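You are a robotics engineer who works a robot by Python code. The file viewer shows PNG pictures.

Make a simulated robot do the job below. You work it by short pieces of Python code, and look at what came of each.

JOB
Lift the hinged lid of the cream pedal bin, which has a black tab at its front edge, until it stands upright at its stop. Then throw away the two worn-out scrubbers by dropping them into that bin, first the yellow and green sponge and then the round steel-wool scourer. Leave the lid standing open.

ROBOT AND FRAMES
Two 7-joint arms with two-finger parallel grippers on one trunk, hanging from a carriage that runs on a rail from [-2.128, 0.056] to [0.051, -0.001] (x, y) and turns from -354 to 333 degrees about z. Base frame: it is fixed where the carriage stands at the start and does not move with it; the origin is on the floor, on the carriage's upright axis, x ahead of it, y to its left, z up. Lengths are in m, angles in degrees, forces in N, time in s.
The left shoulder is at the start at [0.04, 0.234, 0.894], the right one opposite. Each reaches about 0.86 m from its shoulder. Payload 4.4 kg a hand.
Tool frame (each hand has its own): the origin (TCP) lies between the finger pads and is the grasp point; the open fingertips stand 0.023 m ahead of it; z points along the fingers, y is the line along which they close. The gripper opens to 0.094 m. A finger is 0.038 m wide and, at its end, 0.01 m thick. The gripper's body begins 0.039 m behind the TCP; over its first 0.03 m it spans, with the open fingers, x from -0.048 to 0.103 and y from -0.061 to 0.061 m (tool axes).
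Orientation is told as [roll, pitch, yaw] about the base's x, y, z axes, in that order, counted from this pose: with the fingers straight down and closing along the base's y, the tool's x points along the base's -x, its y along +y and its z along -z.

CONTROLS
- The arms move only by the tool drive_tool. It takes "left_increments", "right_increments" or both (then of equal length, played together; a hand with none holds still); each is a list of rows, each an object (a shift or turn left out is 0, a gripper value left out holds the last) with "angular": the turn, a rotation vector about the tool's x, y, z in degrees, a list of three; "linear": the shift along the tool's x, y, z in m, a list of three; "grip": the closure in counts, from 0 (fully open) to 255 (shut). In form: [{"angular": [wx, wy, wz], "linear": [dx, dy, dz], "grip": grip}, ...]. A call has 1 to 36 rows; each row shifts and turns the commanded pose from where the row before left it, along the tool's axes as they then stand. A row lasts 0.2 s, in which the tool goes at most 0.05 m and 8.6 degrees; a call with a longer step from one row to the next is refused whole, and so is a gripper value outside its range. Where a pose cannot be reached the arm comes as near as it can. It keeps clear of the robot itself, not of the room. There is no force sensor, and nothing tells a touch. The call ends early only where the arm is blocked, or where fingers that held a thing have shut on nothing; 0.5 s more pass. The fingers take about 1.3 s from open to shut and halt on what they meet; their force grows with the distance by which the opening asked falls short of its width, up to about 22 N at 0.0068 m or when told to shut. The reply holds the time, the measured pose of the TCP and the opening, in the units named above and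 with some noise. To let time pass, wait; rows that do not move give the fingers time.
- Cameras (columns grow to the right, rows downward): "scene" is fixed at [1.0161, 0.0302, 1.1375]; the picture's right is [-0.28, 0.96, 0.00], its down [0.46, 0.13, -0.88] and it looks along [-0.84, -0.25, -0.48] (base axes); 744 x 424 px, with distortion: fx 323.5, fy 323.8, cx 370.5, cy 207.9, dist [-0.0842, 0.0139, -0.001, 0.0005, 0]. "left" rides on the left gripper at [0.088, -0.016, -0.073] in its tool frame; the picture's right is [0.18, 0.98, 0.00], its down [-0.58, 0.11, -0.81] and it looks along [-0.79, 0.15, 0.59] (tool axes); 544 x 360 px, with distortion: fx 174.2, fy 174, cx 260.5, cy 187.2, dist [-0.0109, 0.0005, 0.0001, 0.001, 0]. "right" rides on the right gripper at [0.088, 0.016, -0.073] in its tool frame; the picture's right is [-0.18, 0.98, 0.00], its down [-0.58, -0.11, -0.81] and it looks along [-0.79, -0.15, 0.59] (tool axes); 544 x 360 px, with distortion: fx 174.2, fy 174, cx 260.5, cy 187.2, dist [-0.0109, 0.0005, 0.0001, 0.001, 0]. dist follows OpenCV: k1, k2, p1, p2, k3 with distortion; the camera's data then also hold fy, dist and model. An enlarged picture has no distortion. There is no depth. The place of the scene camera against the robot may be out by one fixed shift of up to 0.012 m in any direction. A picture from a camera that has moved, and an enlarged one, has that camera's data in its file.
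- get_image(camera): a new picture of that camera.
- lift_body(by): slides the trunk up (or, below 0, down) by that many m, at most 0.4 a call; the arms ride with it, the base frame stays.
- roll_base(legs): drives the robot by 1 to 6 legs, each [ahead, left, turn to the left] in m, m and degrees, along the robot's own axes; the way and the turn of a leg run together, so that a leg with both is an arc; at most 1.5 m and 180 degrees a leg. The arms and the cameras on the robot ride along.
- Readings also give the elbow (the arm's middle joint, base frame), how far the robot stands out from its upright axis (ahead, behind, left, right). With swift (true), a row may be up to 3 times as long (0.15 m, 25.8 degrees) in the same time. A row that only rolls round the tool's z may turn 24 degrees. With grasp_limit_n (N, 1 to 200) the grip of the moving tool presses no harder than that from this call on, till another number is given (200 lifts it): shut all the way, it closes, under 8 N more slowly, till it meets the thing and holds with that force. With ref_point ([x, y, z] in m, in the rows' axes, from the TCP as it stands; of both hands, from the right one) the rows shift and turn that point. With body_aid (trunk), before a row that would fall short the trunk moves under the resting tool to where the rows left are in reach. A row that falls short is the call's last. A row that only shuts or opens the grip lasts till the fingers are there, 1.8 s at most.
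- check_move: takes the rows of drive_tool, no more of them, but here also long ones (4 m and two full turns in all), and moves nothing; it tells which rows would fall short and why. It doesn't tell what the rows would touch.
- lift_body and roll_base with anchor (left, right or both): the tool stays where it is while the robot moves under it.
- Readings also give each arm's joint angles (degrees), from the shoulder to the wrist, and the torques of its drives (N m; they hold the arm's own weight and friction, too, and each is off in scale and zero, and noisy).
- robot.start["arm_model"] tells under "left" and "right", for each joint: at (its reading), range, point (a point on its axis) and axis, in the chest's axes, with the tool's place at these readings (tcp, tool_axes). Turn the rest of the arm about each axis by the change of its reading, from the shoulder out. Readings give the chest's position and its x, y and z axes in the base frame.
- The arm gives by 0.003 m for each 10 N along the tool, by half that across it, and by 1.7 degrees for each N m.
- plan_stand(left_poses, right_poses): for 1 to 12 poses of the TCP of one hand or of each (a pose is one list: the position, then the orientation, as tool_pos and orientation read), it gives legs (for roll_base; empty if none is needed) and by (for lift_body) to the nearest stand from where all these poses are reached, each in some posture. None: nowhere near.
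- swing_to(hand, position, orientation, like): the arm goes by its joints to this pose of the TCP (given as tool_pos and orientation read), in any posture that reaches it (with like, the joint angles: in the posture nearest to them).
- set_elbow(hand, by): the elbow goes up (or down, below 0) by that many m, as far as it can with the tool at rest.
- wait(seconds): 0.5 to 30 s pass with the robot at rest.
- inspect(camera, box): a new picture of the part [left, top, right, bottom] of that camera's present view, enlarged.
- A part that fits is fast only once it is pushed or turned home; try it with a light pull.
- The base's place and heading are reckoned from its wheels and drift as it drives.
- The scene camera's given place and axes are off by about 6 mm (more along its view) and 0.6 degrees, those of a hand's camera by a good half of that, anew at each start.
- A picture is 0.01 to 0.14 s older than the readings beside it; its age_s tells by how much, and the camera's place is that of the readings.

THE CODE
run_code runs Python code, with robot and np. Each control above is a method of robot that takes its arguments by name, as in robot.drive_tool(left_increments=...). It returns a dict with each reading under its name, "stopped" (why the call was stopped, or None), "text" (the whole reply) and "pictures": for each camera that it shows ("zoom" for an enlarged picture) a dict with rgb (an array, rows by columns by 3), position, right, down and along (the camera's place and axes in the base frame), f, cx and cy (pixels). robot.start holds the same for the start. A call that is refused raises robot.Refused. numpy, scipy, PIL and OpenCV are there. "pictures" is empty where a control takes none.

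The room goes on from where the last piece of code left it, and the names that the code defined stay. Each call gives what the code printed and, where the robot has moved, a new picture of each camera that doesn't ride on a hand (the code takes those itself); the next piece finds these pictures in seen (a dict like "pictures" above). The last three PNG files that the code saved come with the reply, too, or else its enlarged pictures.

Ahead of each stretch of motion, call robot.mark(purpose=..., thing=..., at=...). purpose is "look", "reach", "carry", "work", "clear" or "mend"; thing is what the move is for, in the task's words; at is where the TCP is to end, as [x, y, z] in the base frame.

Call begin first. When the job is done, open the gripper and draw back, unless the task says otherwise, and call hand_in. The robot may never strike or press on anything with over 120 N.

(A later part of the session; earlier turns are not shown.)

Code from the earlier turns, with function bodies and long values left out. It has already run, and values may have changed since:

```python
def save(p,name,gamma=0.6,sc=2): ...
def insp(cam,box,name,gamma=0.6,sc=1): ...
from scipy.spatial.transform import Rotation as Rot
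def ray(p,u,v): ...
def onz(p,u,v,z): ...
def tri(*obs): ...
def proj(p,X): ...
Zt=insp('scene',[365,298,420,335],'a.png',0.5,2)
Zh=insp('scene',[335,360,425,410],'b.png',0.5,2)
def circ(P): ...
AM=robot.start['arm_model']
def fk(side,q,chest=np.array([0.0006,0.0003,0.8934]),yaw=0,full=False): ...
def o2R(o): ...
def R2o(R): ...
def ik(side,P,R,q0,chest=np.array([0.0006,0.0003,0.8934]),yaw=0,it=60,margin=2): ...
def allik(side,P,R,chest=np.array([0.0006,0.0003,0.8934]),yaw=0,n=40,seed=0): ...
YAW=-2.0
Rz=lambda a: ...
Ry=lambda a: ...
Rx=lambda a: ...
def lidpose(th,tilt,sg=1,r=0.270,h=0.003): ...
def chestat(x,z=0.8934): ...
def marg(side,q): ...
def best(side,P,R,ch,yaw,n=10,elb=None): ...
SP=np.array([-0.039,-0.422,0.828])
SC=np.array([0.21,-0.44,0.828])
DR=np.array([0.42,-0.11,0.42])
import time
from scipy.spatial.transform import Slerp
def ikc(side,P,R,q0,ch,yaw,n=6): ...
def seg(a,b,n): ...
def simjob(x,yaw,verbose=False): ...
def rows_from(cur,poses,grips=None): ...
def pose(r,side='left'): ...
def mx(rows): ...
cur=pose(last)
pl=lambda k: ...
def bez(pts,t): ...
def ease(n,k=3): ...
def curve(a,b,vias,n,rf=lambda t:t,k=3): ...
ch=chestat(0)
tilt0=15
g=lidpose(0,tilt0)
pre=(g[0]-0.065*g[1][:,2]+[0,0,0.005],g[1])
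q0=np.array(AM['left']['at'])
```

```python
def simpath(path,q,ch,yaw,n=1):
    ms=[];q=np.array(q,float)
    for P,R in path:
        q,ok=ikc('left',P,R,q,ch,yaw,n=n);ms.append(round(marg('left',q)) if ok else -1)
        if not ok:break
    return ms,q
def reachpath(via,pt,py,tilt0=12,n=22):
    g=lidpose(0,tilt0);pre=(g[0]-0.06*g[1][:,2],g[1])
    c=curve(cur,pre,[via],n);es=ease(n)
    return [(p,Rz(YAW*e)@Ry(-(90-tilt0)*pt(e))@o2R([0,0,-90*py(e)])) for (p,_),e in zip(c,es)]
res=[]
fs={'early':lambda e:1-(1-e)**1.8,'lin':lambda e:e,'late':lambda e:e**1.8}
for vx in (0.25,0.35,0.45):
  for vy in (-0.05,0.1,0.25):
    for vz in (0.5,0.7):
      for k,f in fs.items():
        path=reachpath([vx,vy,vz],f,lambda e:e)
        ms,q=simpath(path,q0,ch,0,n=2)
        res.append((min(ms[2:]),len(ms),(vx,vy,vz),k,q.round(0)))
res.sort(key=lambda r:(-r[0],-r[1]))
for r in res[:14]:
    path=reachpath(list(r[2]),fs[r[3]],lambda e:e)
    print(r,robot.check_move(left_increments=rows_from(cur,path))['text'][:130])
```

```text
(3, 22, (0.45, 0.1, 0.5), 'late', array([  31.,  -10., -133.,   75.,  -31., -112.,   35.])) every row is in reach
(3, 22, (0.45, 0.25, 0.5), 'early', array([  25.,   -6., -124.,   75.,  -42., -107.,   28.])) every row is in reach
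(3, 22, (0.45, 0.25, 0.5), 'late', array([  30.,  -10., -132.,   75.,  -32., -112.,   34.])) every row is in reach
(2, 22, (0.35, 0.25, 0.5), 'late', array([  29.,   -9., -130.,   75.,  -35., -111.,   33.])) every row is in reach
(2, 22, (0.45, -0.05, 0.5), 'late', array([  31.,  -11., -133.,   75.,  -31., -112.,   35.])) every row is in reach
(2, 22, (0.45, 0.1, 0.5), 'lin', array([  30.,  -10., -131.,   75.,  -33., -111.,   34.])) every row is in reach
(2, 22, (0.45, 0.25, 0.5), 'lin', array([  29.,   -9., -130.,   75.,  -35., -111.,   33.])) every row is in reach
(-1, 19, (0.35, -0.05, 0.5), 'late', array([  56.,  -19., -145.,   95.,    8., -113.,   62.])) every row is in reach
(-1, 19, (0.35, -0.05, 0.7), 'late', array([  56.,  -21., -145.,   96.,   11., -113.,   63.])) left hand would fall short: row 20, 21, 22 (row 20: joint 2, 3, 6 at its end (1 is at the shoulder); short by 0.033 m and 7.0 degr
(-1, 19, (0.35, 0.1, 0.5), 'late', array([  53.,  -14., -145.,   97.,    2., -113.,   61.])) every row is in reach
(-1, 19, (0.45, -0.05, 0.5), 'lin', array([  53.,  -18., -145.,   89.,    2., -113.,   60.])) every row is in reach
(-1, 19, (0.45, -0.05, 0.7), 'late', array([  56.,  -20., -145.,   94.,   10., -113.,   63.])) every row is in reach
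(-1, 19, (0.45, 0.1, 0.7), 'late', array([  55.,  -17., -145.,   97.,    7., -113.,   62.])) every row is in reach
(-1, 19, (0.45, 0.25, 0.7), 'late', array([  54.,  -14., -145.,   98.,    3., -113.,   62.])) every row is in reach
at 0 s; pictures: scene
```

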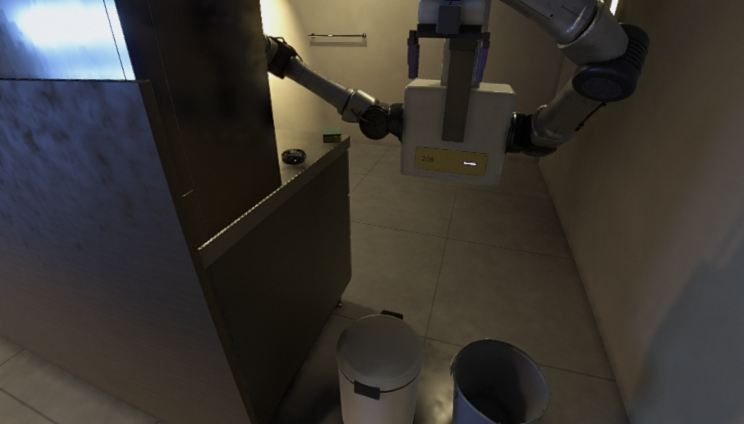

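```python
def handpts(P,R,gap=0.094):
    L=[[x,s*(gap/2+0.012),z] for x in(-0.019,0.019) for s in(-1,1) for z in(0.023,-0.02)]+[[x,y,z] for x in(-0.048,0.03,0.103) for y in(-0.061,0,0.061) for z in(-0.039,-0.1)]
    return P+np.array(L)@R.T
def binclear(X):
    r=np.maximum(np.linalg.norm(X[:,:2]-[0.432,-0.11],axis=1)-0.125,0);h=np.maximum(X[:,2]-0.38,0)
    d2=np.linalg.norm(np.maximum(np.abs(X-[0.3,-0.107,0.356])-[0.018,0.04,0.008],0),axis=1)
    return round(float(min(np.hypot(r,h).min(),d2.min())),3)
for via,k in [((0.45,0.1,0.5),'lin'),((0.45,0.1,0.55),'lin'),((0.45,0.15,0.55),'lin'),((0.45,0.1,0.5),'early')]:
    path=reachpath(list(via),fs[k],lambda e:e)
    print(via,k,simpath(path,q0,ch,0,2)[0],[binclear(handpts(*p,0.05)) for p in path[-8:]])
    full=path+seg(path[-1],lidpose(0,10),2)+[lidpose(t,10+72*t/100) for t in np.linspace(0,100,13)[1:]]
    rows=rows_from(cur,full);print(mx(rows),robot.check_move(left_increments=rows)['text'])
    print(simpath(full,q0,ch,0,2))
```

```text
(0.45, 0.1, 0.5) lin [4, 8, 15, 21, 27, 31, 25, 20, 17, 14, 13, 13, 15, 15, 11, 7, 4, 2, 2, 3, 3, 4] [0.104, 0.068, 0.039, 0.015, 0.002, 0.025, 0.042, 0.046]
(36, np.float64(0.0425), np.float64(6.22)) every row is in reach
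([4, 8, 15, 21, 27, 31, 25, 20, 17, 14, 13, 13, 15, 15, 11, 7, 4, 2, 2, 3, 3, 4, 8, 12, 11, 11, 11, 11, 11, 10, 10, 11, 13, 16, 18, 13], array([ 66.7642,  -9.608 , -67.2852,  54.1449,  49.2415, -91.6592,
       -35.3052]))
(0.45, 0.1, 0.55) lin [4, 8, 15, 21, 27, 31, 25, 20, 16, 13, 12, 12, 14, 15, 11, 7, 4, -1] [0.112, 0.077, 0.047, 0.024, 0.008, 0.026, 0.042, 0.046]
(36, np.float64(0.0421), np.float64(6.22)) every row is in reach
([4, 8, 15, 21, 27, 31, 25, 20, 16, 13, 12, 12, 14, 15, 11, 7, 4, -1], array([  60.7668,  -13.0884, -145.    ,  101.8323,    6.2271, -113.    ,
         67.9437]))
(0.45, 0.15, 0.55) lin [4, 8, 15, 21, 26, 29, 23, 18, 14, 11, 9, 10, 11, 14, 11, 7, 3, -1] [0.11, 0.077, 0.048, 0.025, 0.008, 0.027, 0.042, 0.046]
(36, np.float64(0.0429), np.float64(6.22)) every row is in reach
([4, 8, 15, 21, 26, 29, 23, 18, 14, 11, 9, 10, 11, 14, 11, 7, 3, -1], array([  59.8753,  -11.0952, -145.    ,  102.5371,    3.9156, -113.    ,
         67.2819]))
(0.45, 0.1, 0.5) early [4, 9, 17, 24, 29, 25, 19, 14, 11, 10, 10, 12, 10, 5, 2, -1] [0.103, 0.068, 0.037, 0.014, 0.001, 0.023, 0.041, 0.046]
(36, np.float64(0.0425), np.float64(8.1)) left hand would fall short: row 17, 18, 19, 20, 21 (row 17: joint 3, 6 at its end (1 is at the shoulder); short by 0.04 m and 5.0 degrees; another posture of the arm reaches the last pose; with body_aid the robot looks for a place from which the rows are in reach)
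([4, 9, 17, 24, 29, 25, 19, 14, 11, 10, 10, 12, 10, 5, 2, -1], array([  69.463 ,   -7.7406, -145.    ,  112.2822,    5.3567, -113.    ,
         78.0384]))
at 0 s; pictures: scene
```

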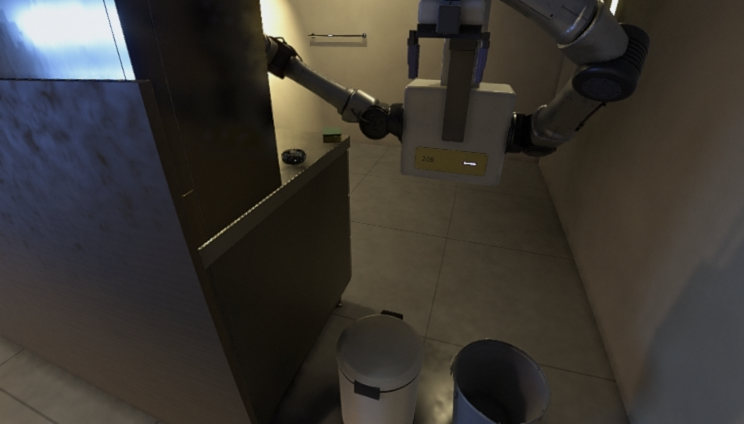

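```python
def reach2(v,n=23):
    v1,v2,pt,py,yb,tilt0=v[0:3],v[3:6],v[6],v[7],v[8],v[9]
    g=lidpose(0,tilt0);pre=(g[0]-0.055*g[1][:,2],g[1])
    c=curve(cur,pre,[v1,v2],n);es=ease(n)
    return [(p,Rz(YAW*e+yb*6.75*e*e*(1-e))@Ry(-(90-tilt0)*e**pt)@o2R([0,0,-90*e**py])) for (p,_),e in zip(c,es)]
lo=np.array([0.25,-0.05,0.6,0.12,-0.1,0.36,0.5,0.7,-35,5]);hi=np.array([0.5,0.15,0.9,0.3,0.15,0.6,2,1.3,10,15])
def score(v):
    path=reach2(v);cl=min(binclear(handpts(*p,0.05)) for p in path[-10:])
    L=sum(np.linalg.norm(a[0]-b[0]) for a,b in zip([cur]+path[:-1],path));m=mx(rows_from(cur,path))
    if cl<0.03 or m[2]>8.5 or m[1]>0.05: return -50,None
    ms,q=simpath(path,q0,ch,0,1)
    return min(ms[2:])-(len(path)-len(ms))-40*(L-0.77),(ms,q.round(0),cl,round(L,3))
rs=np.random.RandomState(1);t0=time.time();pool=[]
while time.time()-t0<25:
    if len(pool)<120: v=rs.uniform(lo,hi)
    else: v=np.clip(pool[rs.randint(4)][1]+rs.randn(10)*(hi-lo)*0.12,lo,hi)
    s_,info=score(v);pool.append((s_,v,info));pool.sort(key=lambda r:-r[0])
print(len(pool))
for s_,v,info in pool[:4]:
    path=reach2(v);full=path+seg(path[-1],lidpose(0,6),2)+[lidpose(t,6+76*t/100) for t in np.linspace(0,100,12)[1:]]
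    print(round(s_,1),v.round(3),info,robot.check_move(left_increments=rows_from(cur,full))['text'])
```

```text
869
2.2 [  0.362  -0.05    0.801   0.292  -0.075   0.588   1.81    0.922 -19.3
  15.   ] ([3, 6, 10, 14, 19, 23, 27, 29, 25, 21, 17, 15, 14, 13, 14, 12, 8, 3, 3, 3, 2, 2, 2], array([  35.,  -13., -137.,   77.,  -21., -113.,   39.]), 0.035, np.float64(0.765)) every row is in reach
2.2 [  0.367  -0.05    0.852   0.3    -0.078   0.6     1.905   0.965 -20.171
  15.   ] ([3, 6, 10, 14, 19, 23, 27, 29, 25, 21, 18, 16, 14, 14, 15, 12, 8, 4, 3, 3, 2, 2, 2], array([  35.,  -13., -137.,   77.,  -21., -113.,   39.]), 0.035, np.float64(0.765)) every row is in reach
2.2 [  0.377  -0.05    0.838   0.3    -0.069   0.6     1.923   1.006 -23.808
  15.   ] ([3, 6, 10, 14, 19, 23, 27, 30, 26, 22, 18, 16, 14, 14, 14, 15, 11, 7, 3, 3, 3, 2, 2], array([  35.,  -13., -137.,   77.,  -21., -113.,   39.]), 0.035, np.float64(0.765)) every row is in reach
2.2 [  0.376  -0.05    0.831   0.3    -0.069   0.6     1.935   1.044 -16.598
  15.   ] ([3, 6, 10, 15, 19, 23, 27, 30, 26, 22, 19, 16, 15, 15, 15, 12, 7, 3, 3, 3, 2, 2, 2], array([  35.,  -13., -137.,   77.,  -21., -113.,   39.]), 0.035, np.float64(0.765)) every row is in reach
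at 0 s; pictures: scene
```

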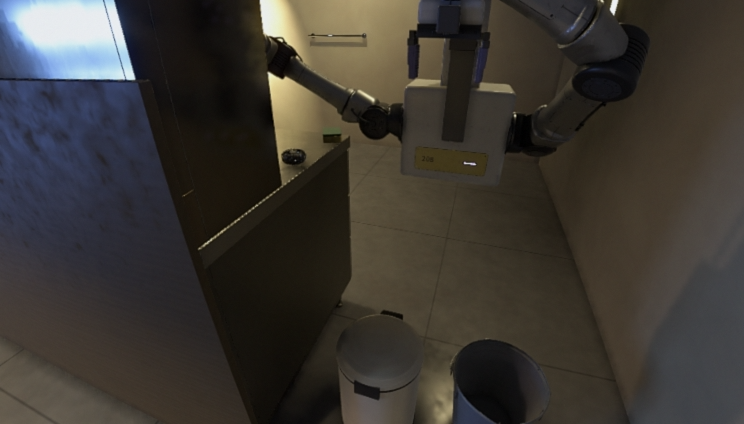

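```python
path=reach2(pool[2][1]);n=len(path)
rows=rows_from(cur,path,[None]*6+[133]*(n-6))
robot.mark(purpose='reach',thing="black tab of the bin's lid",at=[float(x) for x in lidpose(0,0)[0]])
last=robot.drive_tool(left_increments=rows);print(last['text']);print(path[-1][0],R2o(path[-1][1]))
L1=robot.get_image(camera='left')['pictures']['left'];save(L1,'a.png')
Zb3=insp('scene',[330,250,450,370],'b.png',0.55,2)
```

```text
time_s: 5.1
left_tool_pos: [0.2266, -0.1046, 0.3706]
left_orientation: [75.2, -0.1, -92.0]
left_finger_gap: 0.045
left_joint angles: [34.3, -12.3, -136.1, 77.1, -23.2, -112.3, 38.3]
left_joint torques: [10.7, -13.99, 2.72, 7.74, -0.7, -0.87, 0.21]
left_elbow: [0.2262, 0.1309, 0.5812]
right_tool_pos: [0.3558, -0.5079, 1.0277]
right_orientation: [-0.1, 0.0, 0.0]
right_finger_gap: 0.0942
right_joint angles: [4.4, 116.6, 19.5, 96.8, 120.8, -108.4, 15.5]
right_joint torques: [3.59, 16.31, 6.32, -3.36, 0.25, 0.0, -0.01]
right_elbow: [0.0585, -0.5665, 1.0742]
left joints allow a turn about the tool's z of: [40.0, -160.0]
trunk travel left (down, up): [-0.031, 0.739]
robot x, y, heading: [0.0021, -0.0015, 0.0]
stands out: [0.404, 0.094, 0.303, 0.641]
chest position: [-0.0006, -0.0001, 0.8943]
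chest axes: [[1.0, 0.0, -0.0001], [0.0, 1.0, 0.0], [0.0001, 0.0, 1.0]]
[ 0.2281 -0.1037  0.3702] [ 75.   0. -92.]
b.png (423, 744, 3) {'position': array([1.0161, 0.0302, 1.1375]), 'right': array([-0.2806,  0.9598,  0.    ]), 'down': array([ 0.4594,  0.1343, -0.878 ]), 'along': array([-0.8428, -0.2463, -0.4786]), 'f': 1101.1, 'cx': 303.7, 'cy': -143.7, 'age_s': 0.059}
at 5 s; pictures: scene, a.png, b.png
```

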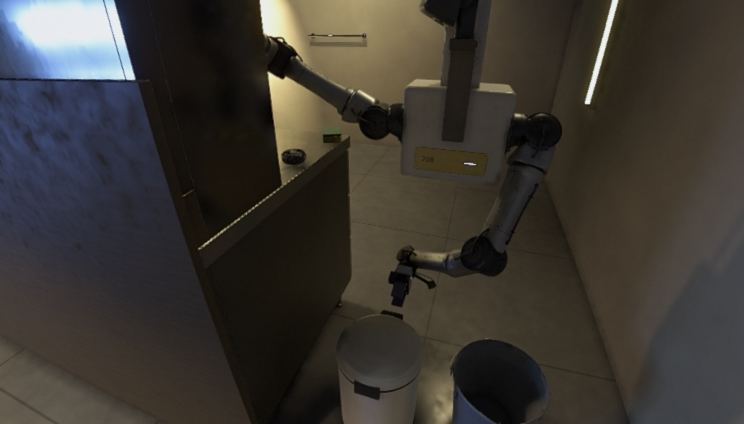

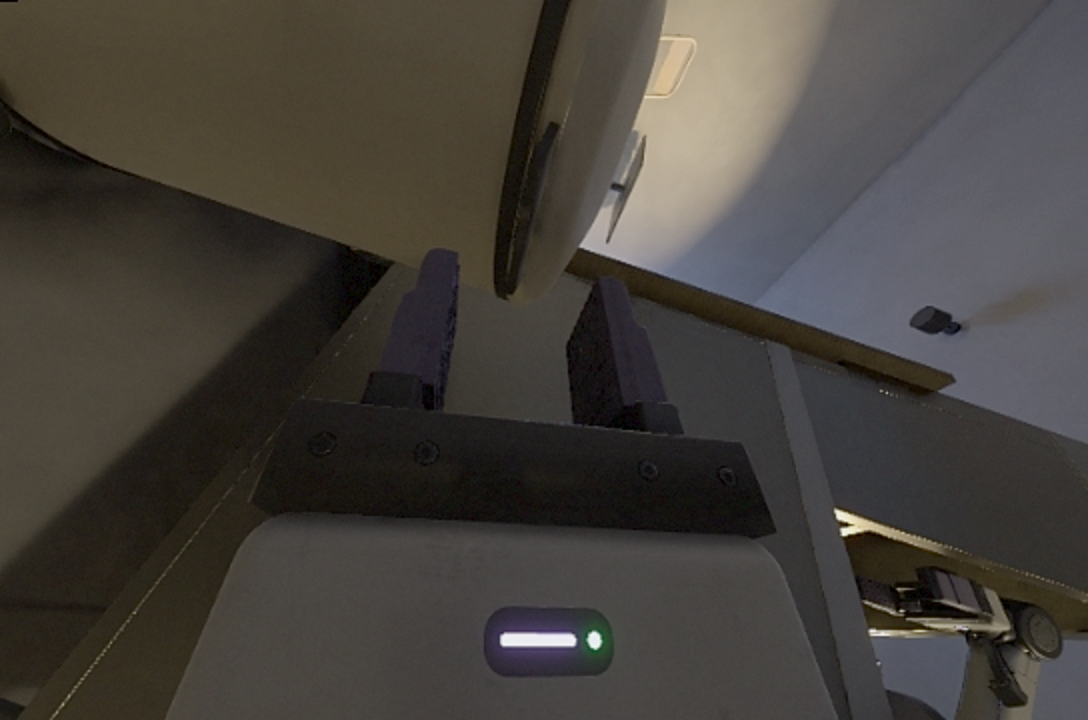

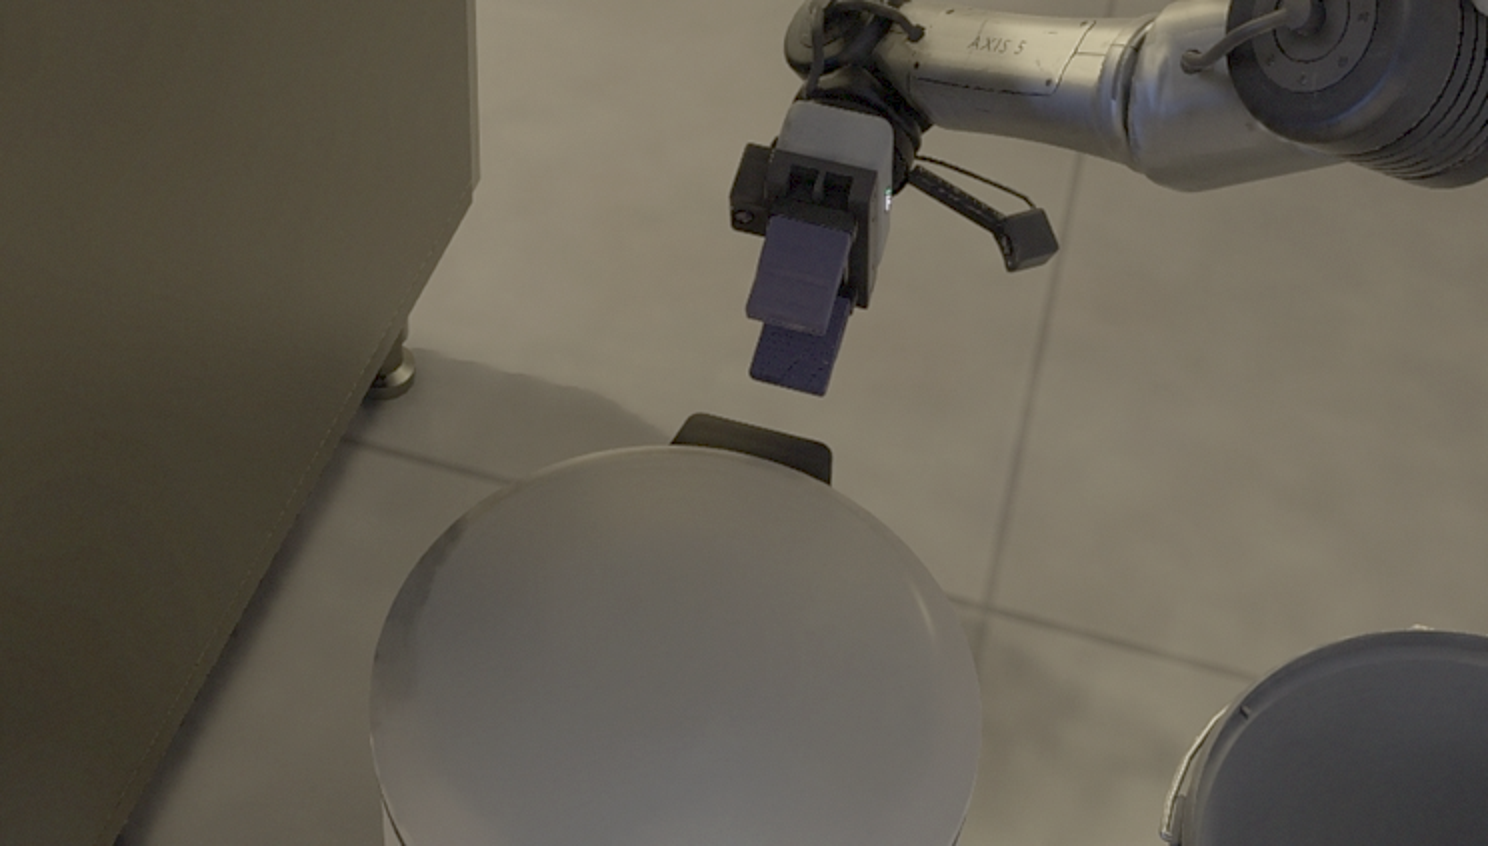

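```python
Zl1=insp('left',[205,45,325,165],'a.png',0.5,2.5)
P,R=pose(last)
for nm,l in [('low tip -x',[-0.019,-0.0225,0.023]),('low tip +x',[0.019,-0.0225,0.023]),('up tip -x',[-0.019,0.0225,0.023]),('up tip +x',[0.019,0.0225,0.023])]:
    X=P+R@l;print(nm,X,proj(Zb3,X)*2,proj(Zl1,X)*2.5)
print(tri((L1,559/2,124/2),(Zt,978/2,507/2)))
```

```text
a.png (358, 544, 3) {'position': array([ 0.157 , -0.0139,  0.3723]), 'right': array([0.2584, 0.1775, 0.9496]), 'down': array([-0.7731, -0.5514,  0.3135]), 'along': array([ 0.5793, -0.8151, -0.0053]), 'f': 514.2, 'cx': 258.9, 'cy': 423.8, 'age_s': 0.033}
low tip -x [ 0.2424 -0.1242  0.343 ] [[749.1426 373.8704]] [[413.9338 926.9247]]
low tip +x [ 0.2437 -0.0862  0.3429] [[825.4996 392.3677]] [[432.0567 631.8984]]
up tip -x [ 0.2539 -0.1245  0.3865] [[745.8007 323.4114]] [[813.3615 976.373 ]]
up tip +x [ 0.2552 -0.0866  0.3864] [[824.3805 341.9436]] [[934.331  711.2178]]
(array([ 0.3122, -0.0686,  0.3558]), [0.002, 0.002])
at 5 s; pictures: a.png
```

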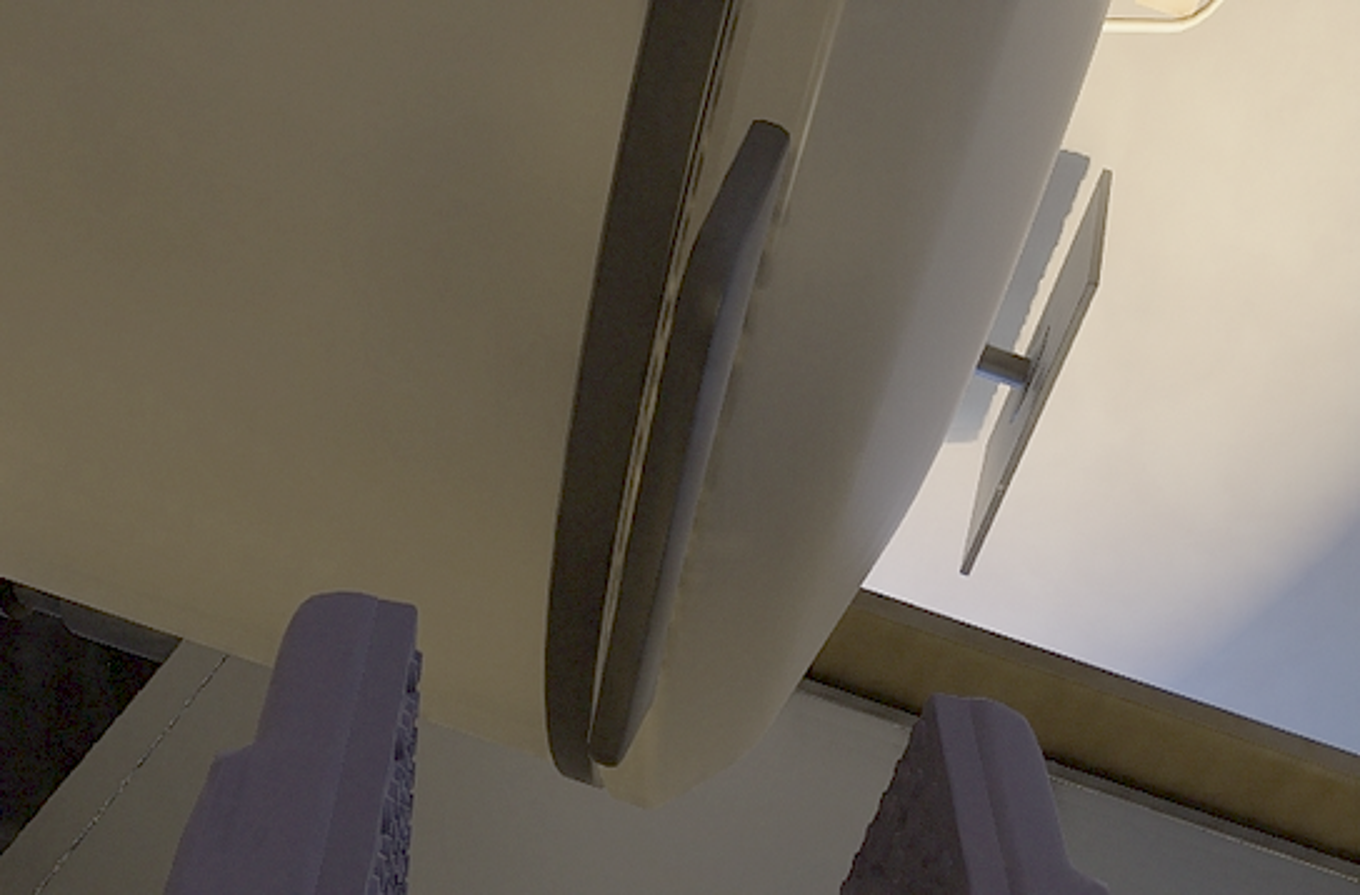

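```python
def onplane(p,u,v,ax,val):
    o,d=ray(p,u,v);return o+d*(val-o[ax])/d[ax]
print('root',onplane(Zl1,752/2.5,121/2.5,1,-0.070),onplane(Zl1,790/2.5,135/2.5,1,-0.070))
print('front',onplane(Zl1,640/2.5,490/2.5,0,0.286),onplane(Zl1,684/2.5,500/2.5,0,0.286))
print('far',onplane(Zl1,591/2.5,758/2.5,0,0.286),onplane(Zl1,622/2.5,764/2.5,0,0.286))
print('far tri',tri((Zl1,620/2.5,765/2.5),(Zt,540/2,267/2)))
print('ring',onplane(Zl1,570/2.5,430/2.5,0,0.31),onplane(Zl1,636/2.5,445/2.5,0,0.31))
print('ring ends',onz(Zl1,600/2.5,786/2.5,0.349),onz(Zl1,728/2.5,0,0.349))
```

```text
root [ 0.3211 -0.07    0.3502] [ 0.3207 -0.07    0.3547]
front [ 0.286  -0.094   0.3513] [ 0.286  -0.0936  0.3563]
far [ 0.286  -0.1333  0.3516] [ 0.286  -0.1326  0.3558]
far tri (array([ 0.2886, -0.1379,  0.3566]), [0.0024, 0.0024])
ring [ 0.31   -0.1041  0.3372] [ 0.31   -0.1033  0.3459]
ring ends [ 0.317  -0.1674  0.349 ] [ 0.2978 -0.0538  0.349 ]
at 5 s; pictures: none, as the robot has not moved
```

```python
H=np.array([0.551,-0.1145,0.350])
def lidpose(th,tilt,r=0.2707,h=0.0055):
    P=H+Rz(YAW)@Ry(th)@np.array([-r,0,h])
    return P,Rz(YAW)@Ry(tilt)@np.array([[0,1,0],[0,0,1],[1,0,0.]]).T
cur=pose(last);g=lidpose(0,8);print(g[0])
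rows=rows_from(cur,curve(cur,g,[],4,k=2))+[{'grip':218}]
robot.mark(purpose='reach',thing="black tab of the bin's lid",at=[float(x) for x in g[0]])
last=robot.drive_tool(left_increments=rows)
def show(r,side='left'): print(r['stopped'],r['time_s'],*[r[side+k] for k in('_tool_pos','_orientation','_finger_gap','_joint angles','_joint torques','_elbow')],sep='\n  ')
show(last)
Zl2=insp('left',[205,70,325,190],'a.png',0.5,2.5)
Zb4=insp('scene',[330,305,430,405],'b.png',0.5,2)
cur=pose(last)
arc=[lidpose(t,8+78*t/98) for t in np.linspace(0,98,18)[1:]]
print(robot.check_move(left_increments=rows_from(cur,arc))['text']);print(simpath(arc,last['left_joint angles'],ch,0,1))
```

```text
[ 0.2805 -0.1051  0.3555]
None
  7.2
  [0.2817, -0.1047, 0.355]
  [81.9, -0.1, -91.9]
  0.0141
  [30.7, -9.4, -127.7, 66.3, -36.1, -103.6, 35.7]
  [10.81, -15.85, 2.23, 7.39, -0.89, -1.0, 0.17]
  [0.2106, 0.1463, 0.5703]
a.png (358, 544, 3) {'position': array([ 0.2122, -0.0152,  0.3482]), 'right': array([0.1448, 0.183 , 0.9724]), 'down': array([-0.8011, -0.555 ,  0.2237]), 'along': array([ 0.5806, -0.8115,  0.0663]), 'f': 516.4, 'cx': 258.8, 'cy': 350.1, 'age_s': 0.04}
b.png (423, 744, 3) {'position': array([1.0161, 0.0302, 1.1375]), 'right': array([-0.2806,  0.9598,  0.    ]), 'down': array([ 0.4594,  0.1343, -0.878 ]), 'along': array([-0.8428, -0.2463, -0.4786]), 'f': 1287.2, 'cx': 332.9, 'cy': -389.3, 'age_s': 0.099}
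every row is in reach
([10, 10, 10, 10, 10, 10, 10, 10, 10, 11, 12, 13, 14, 16, 18, 17, 13], array([ 67.626 ,  -9.8923, -68.1762,  52.5187,  53.6422, -92.9953,
       -35.7296]))
at 7 s; pictures: scene, a.png, b.png
```

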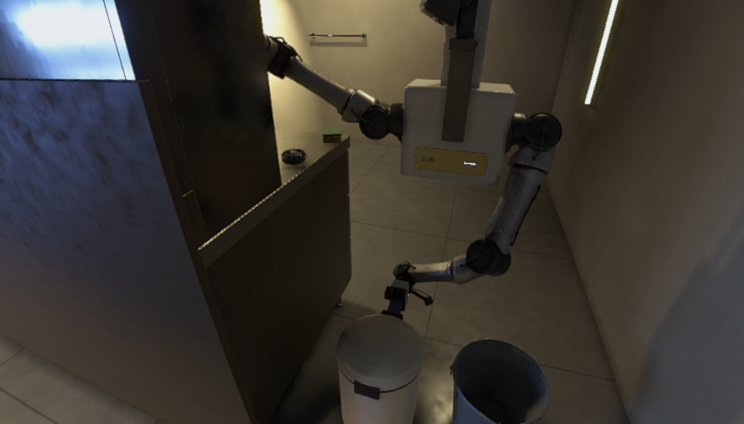

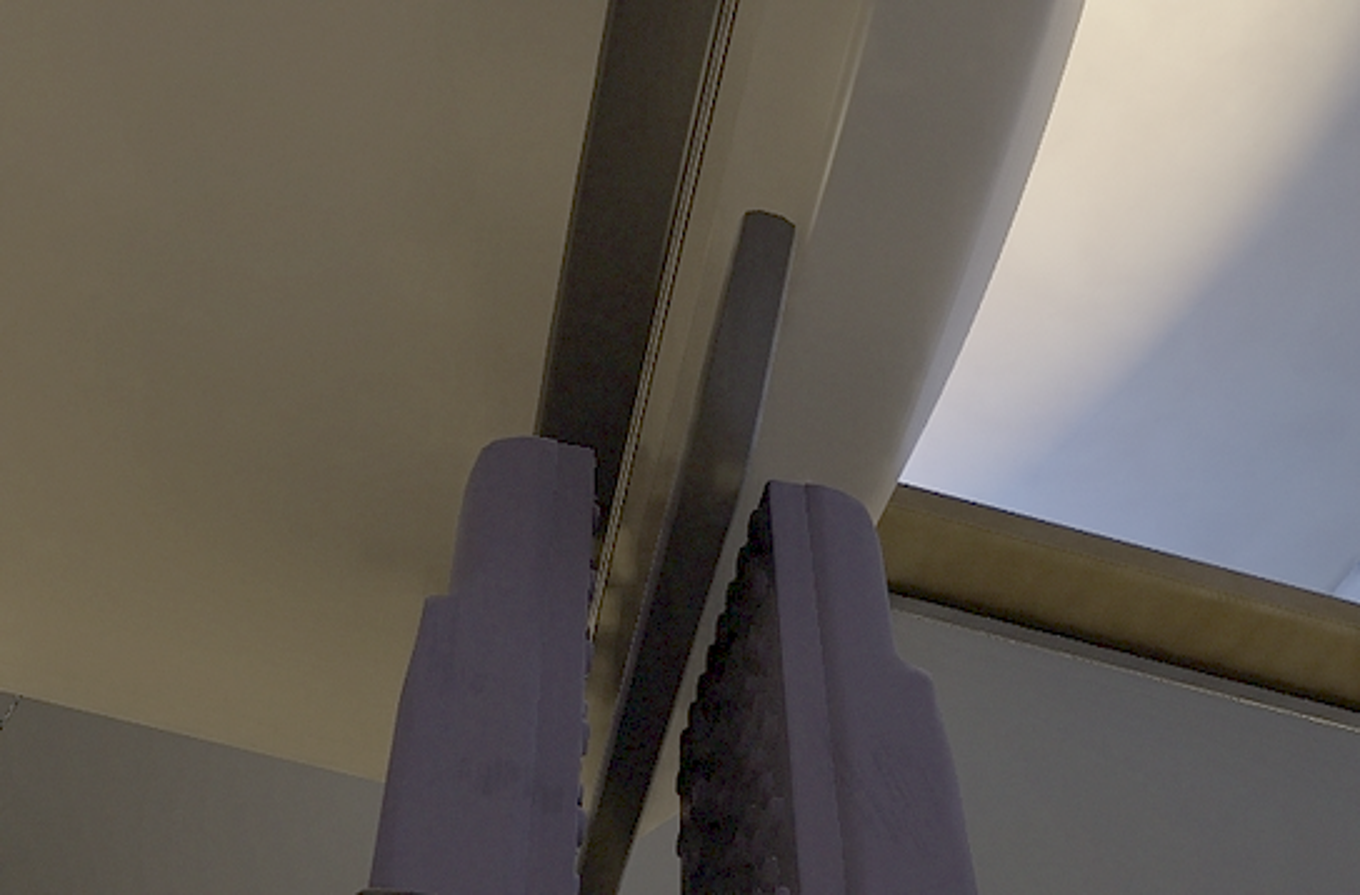

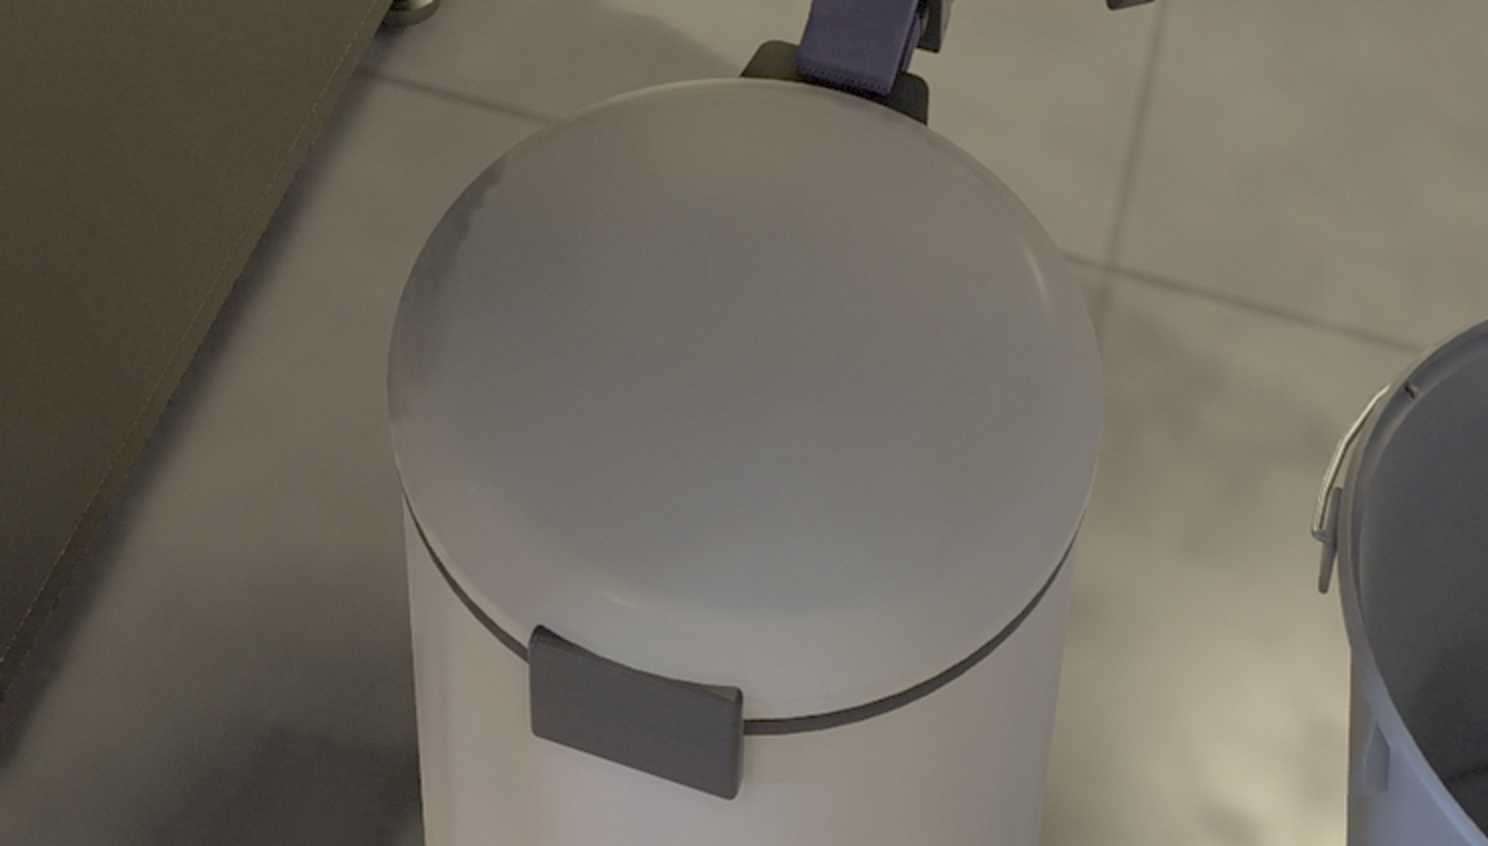

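```python
cur=pose(last)
arc=[lidpose(t,8+78*t/98) for t in 55*ease(11,2)]
rows=rows_from(cur,arc);print(mx(rows))
robot.mark(purpose='work',thing="lid of the cream pedal bin",at=[float(x) for x in lidpose(95,84)[0]])
last=robot.drive_tool(left_increments=rows);show(last);print(arc[-1][0])
Zl3=insp('left',[205,70,325,190],'a.png',0.5,2.5)
Zb5=insp('scene',[310,255,450,424],'b.png',0.5,2)
L3=robot.get_image(camera='left')['pictures']['left'];save(L3,'c.png')
```

```text
(11, np.float64(0.0276), np.float64(4.66))
None
  9.9
  [0.4004, -0.1101, 0.5728]
  [38.1, 0.0, -92.1]
  0.0142
  [45.4, 1.5, -82.6, 106.4, 7.9, -104.4, -7.0]
  [21.27, -11.06, 4.21, 9.35, -0.86, -0.06, 0.2]
  [0.3119, 0.2146, 0.6338]
[ 0.4003 -0.1092  0.5749]
a.png (358, 544, 3) {'position': array([ 0.3469, -0.0197,  0.6218]), 'right': array([0.7791, 0.1549, 0.6075]), 'down': array([-0.4352, -0.5639,  0.7019]), 'along': array([ 0.4513, -0.8112, -0.3719]), 'f': 516.4, 'cx': 258.8, 'cy': 350.1, 'age_s': 0.053}
b.png (423, 744, 3) {'position': array([1.0161, 0.0302, 1.1375]), 'right': array([-0.2806,  0.9598,  0.    ]), 'down': array([ 0.4594,  0.1343, -0.878 ]), 'along': array([-0.8428, -0.2463, -0.4786]), 'f': 766.4, 'cx': 348.5, 'cy': -111.9, 'age_s': 0.079}
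at 10 s; pictures: scene, a.png, b.png, c.png
```

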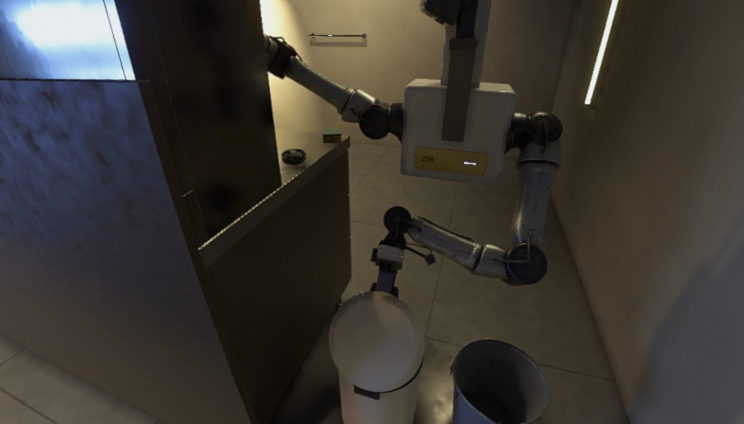

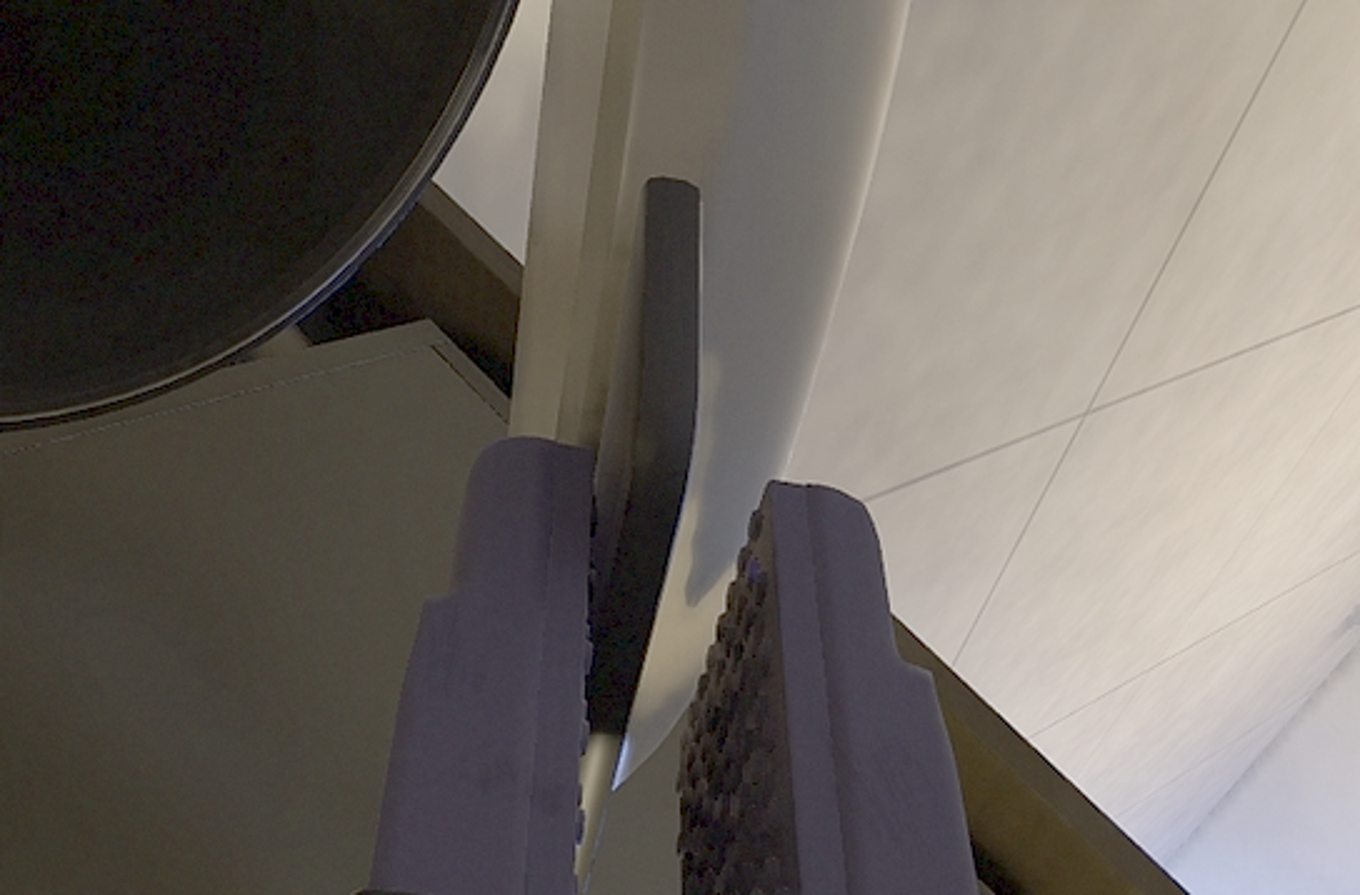

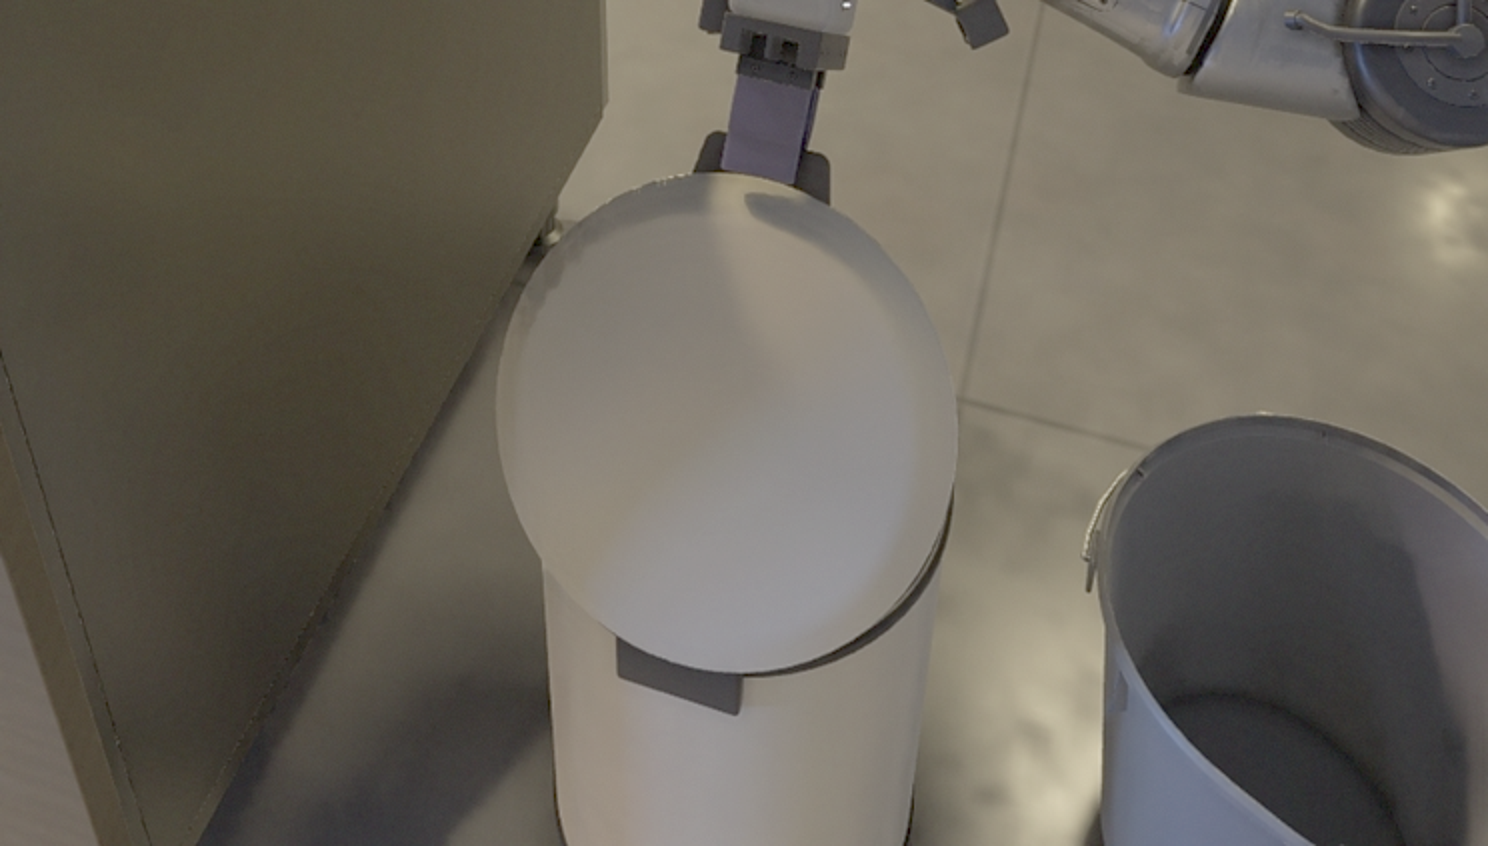

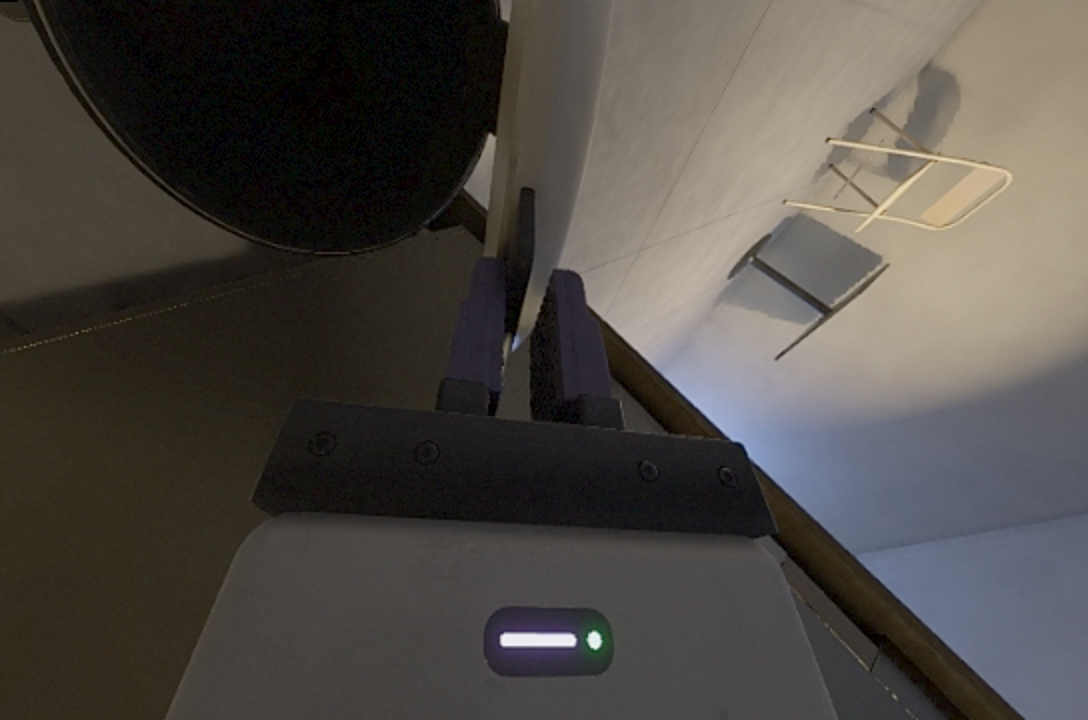

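```python
def intool(p,u,v,P,R,x):
    o,d=ray(p,u,v);o=R.T@(o-P);d=R.T@d;return o+d*(x-o[0])/d[0]
Pa,Ra=np.array([0.2817,-0.1047,0.355]),o2R([81.9,-0.1,-91.9]);Pb,Rb=pose(last)
a=intool(Zl2,770/2.5,215/2.5,Pa,Ra,0.035);b=intool(Zl3,673/2.5,181/2.5,Pb,Rb,0.035);print(a,b,Pa+Ra@a,Pb+Rb@b)
print(tri((Zl2,794/2.5,224/2.5),(Zt,978/2,507/2),(Zl1,790/2.5,135/2.5)),tri((Zl3,698/2.5,188/2.5),(Zb5,830/2,206/2)))
def onlid(p,u,v,th,h):
    o,d=ray(p,u,v);M=Rz(YAW)@Ry(th);o=M.T@(o-H);d=M.T@d;return o+d*(h-o[2])/d[2]
print('closed',onlid(Zt,535/2,258/2,0,0.006),onlid(Zt,982/2,370/2,0,0.006))
print('now',onlid(Zb5,708/2,129/2,54,0.006),onlid(Zb5,830/2,155/2,54,0.006))
print('hinge block corner',onplane(Zb5,738/2,715/2,0,0.551),onplane(Zh,725/2,672/2,0,0.551))
```

```text
[0.035  0.0037 0.0391] [ 0.035  -0.0021  0.0405] [ 0.3221 -0.071   0.3531] [ 0.4251 -0.076   0.5396]
(array([ 0.3129, -0.0682,  0.3557]), [0.0018, 0.0026, 0.0009]) (array([ 0.418 , -0.0708,  0.55  ]), [0.0007, 0.0007])
closed [-0.2658 -0.0358  0.006 ] [-0.2656  0.0305  0.006 ]
now [-0.2659 -0.0349  0.006 ] [-0.2666  0.0334  0.006 ]
hinge block corner [ 0.551  -0.0829  0.3066] [ 0.551  -0.0831  0.3054]
at 10 s; pictures: none, as the robot has not moved
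```

```python
cur=pose(last)
arc=[lidpose(t,8+78*t/98,r=0.2695) for t in 55+(91-55)*ease(8,2)]
rows=rows_from(cur,arc);print(mx(rows))
last=robot.drive_tool(left_increments=rows);show(last);print(arc[-1][0])
Zl4=insp('left',[205,70,325,190],'a.png',0.5,2.5)
Zb6=insp('scene',[310,255,450,424],'b.png',0.5,2)
L4=robot.get_image(camera='left')['pictures']['left'];save(L4,'c.png')
```

```text
(8, np.float64(0.0265), np.float64(4.48))
None
  12.0
  [0.5622, -0.1158, 0.6225]
  [9.3, 0.0, -92.2]
  0.0138
  [59.1, -7.9, -60.4, 67.7, 39.3, -99.9, -32.5]
  [27.88, -10.08, 2.82, 7.89, -0.11, 0.08, 0.28]
  [0.3612, 0.1595, 0.7198]
[ 0.5612 -0.1149  0.6194]
a.png (358, 544, 3) {'position': array([ 0.5398, -0.0252,  0.6921]), 'right': array([0.9763, 0.147 , 0.1587]), 'down': array([-0.0448, -0.5806,  0.813 ]), 'along': array([ 0.2116, -0.8009, -0.5603]), 'f': 516.4, 'cx': 258.8, 'cy': 350.1, 'age_s': 0.05}
b.png (423, 744, 3) {'position': array([1.0161, 0.0302, 1.1375]), 'right': array([-0.2806,  0.9598,  0.    ]), 'down': array([ 0.4594,  0.1343, -0.878 ]), 'along': array([-0.8428, -0.2463, -0.4786]), 'f': 766.4, 'cx': 348.5, 'cy': -111.9, 'age_s': 0.042}
at 12 s; pictures: scene, a.png, b.png, c.png
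```

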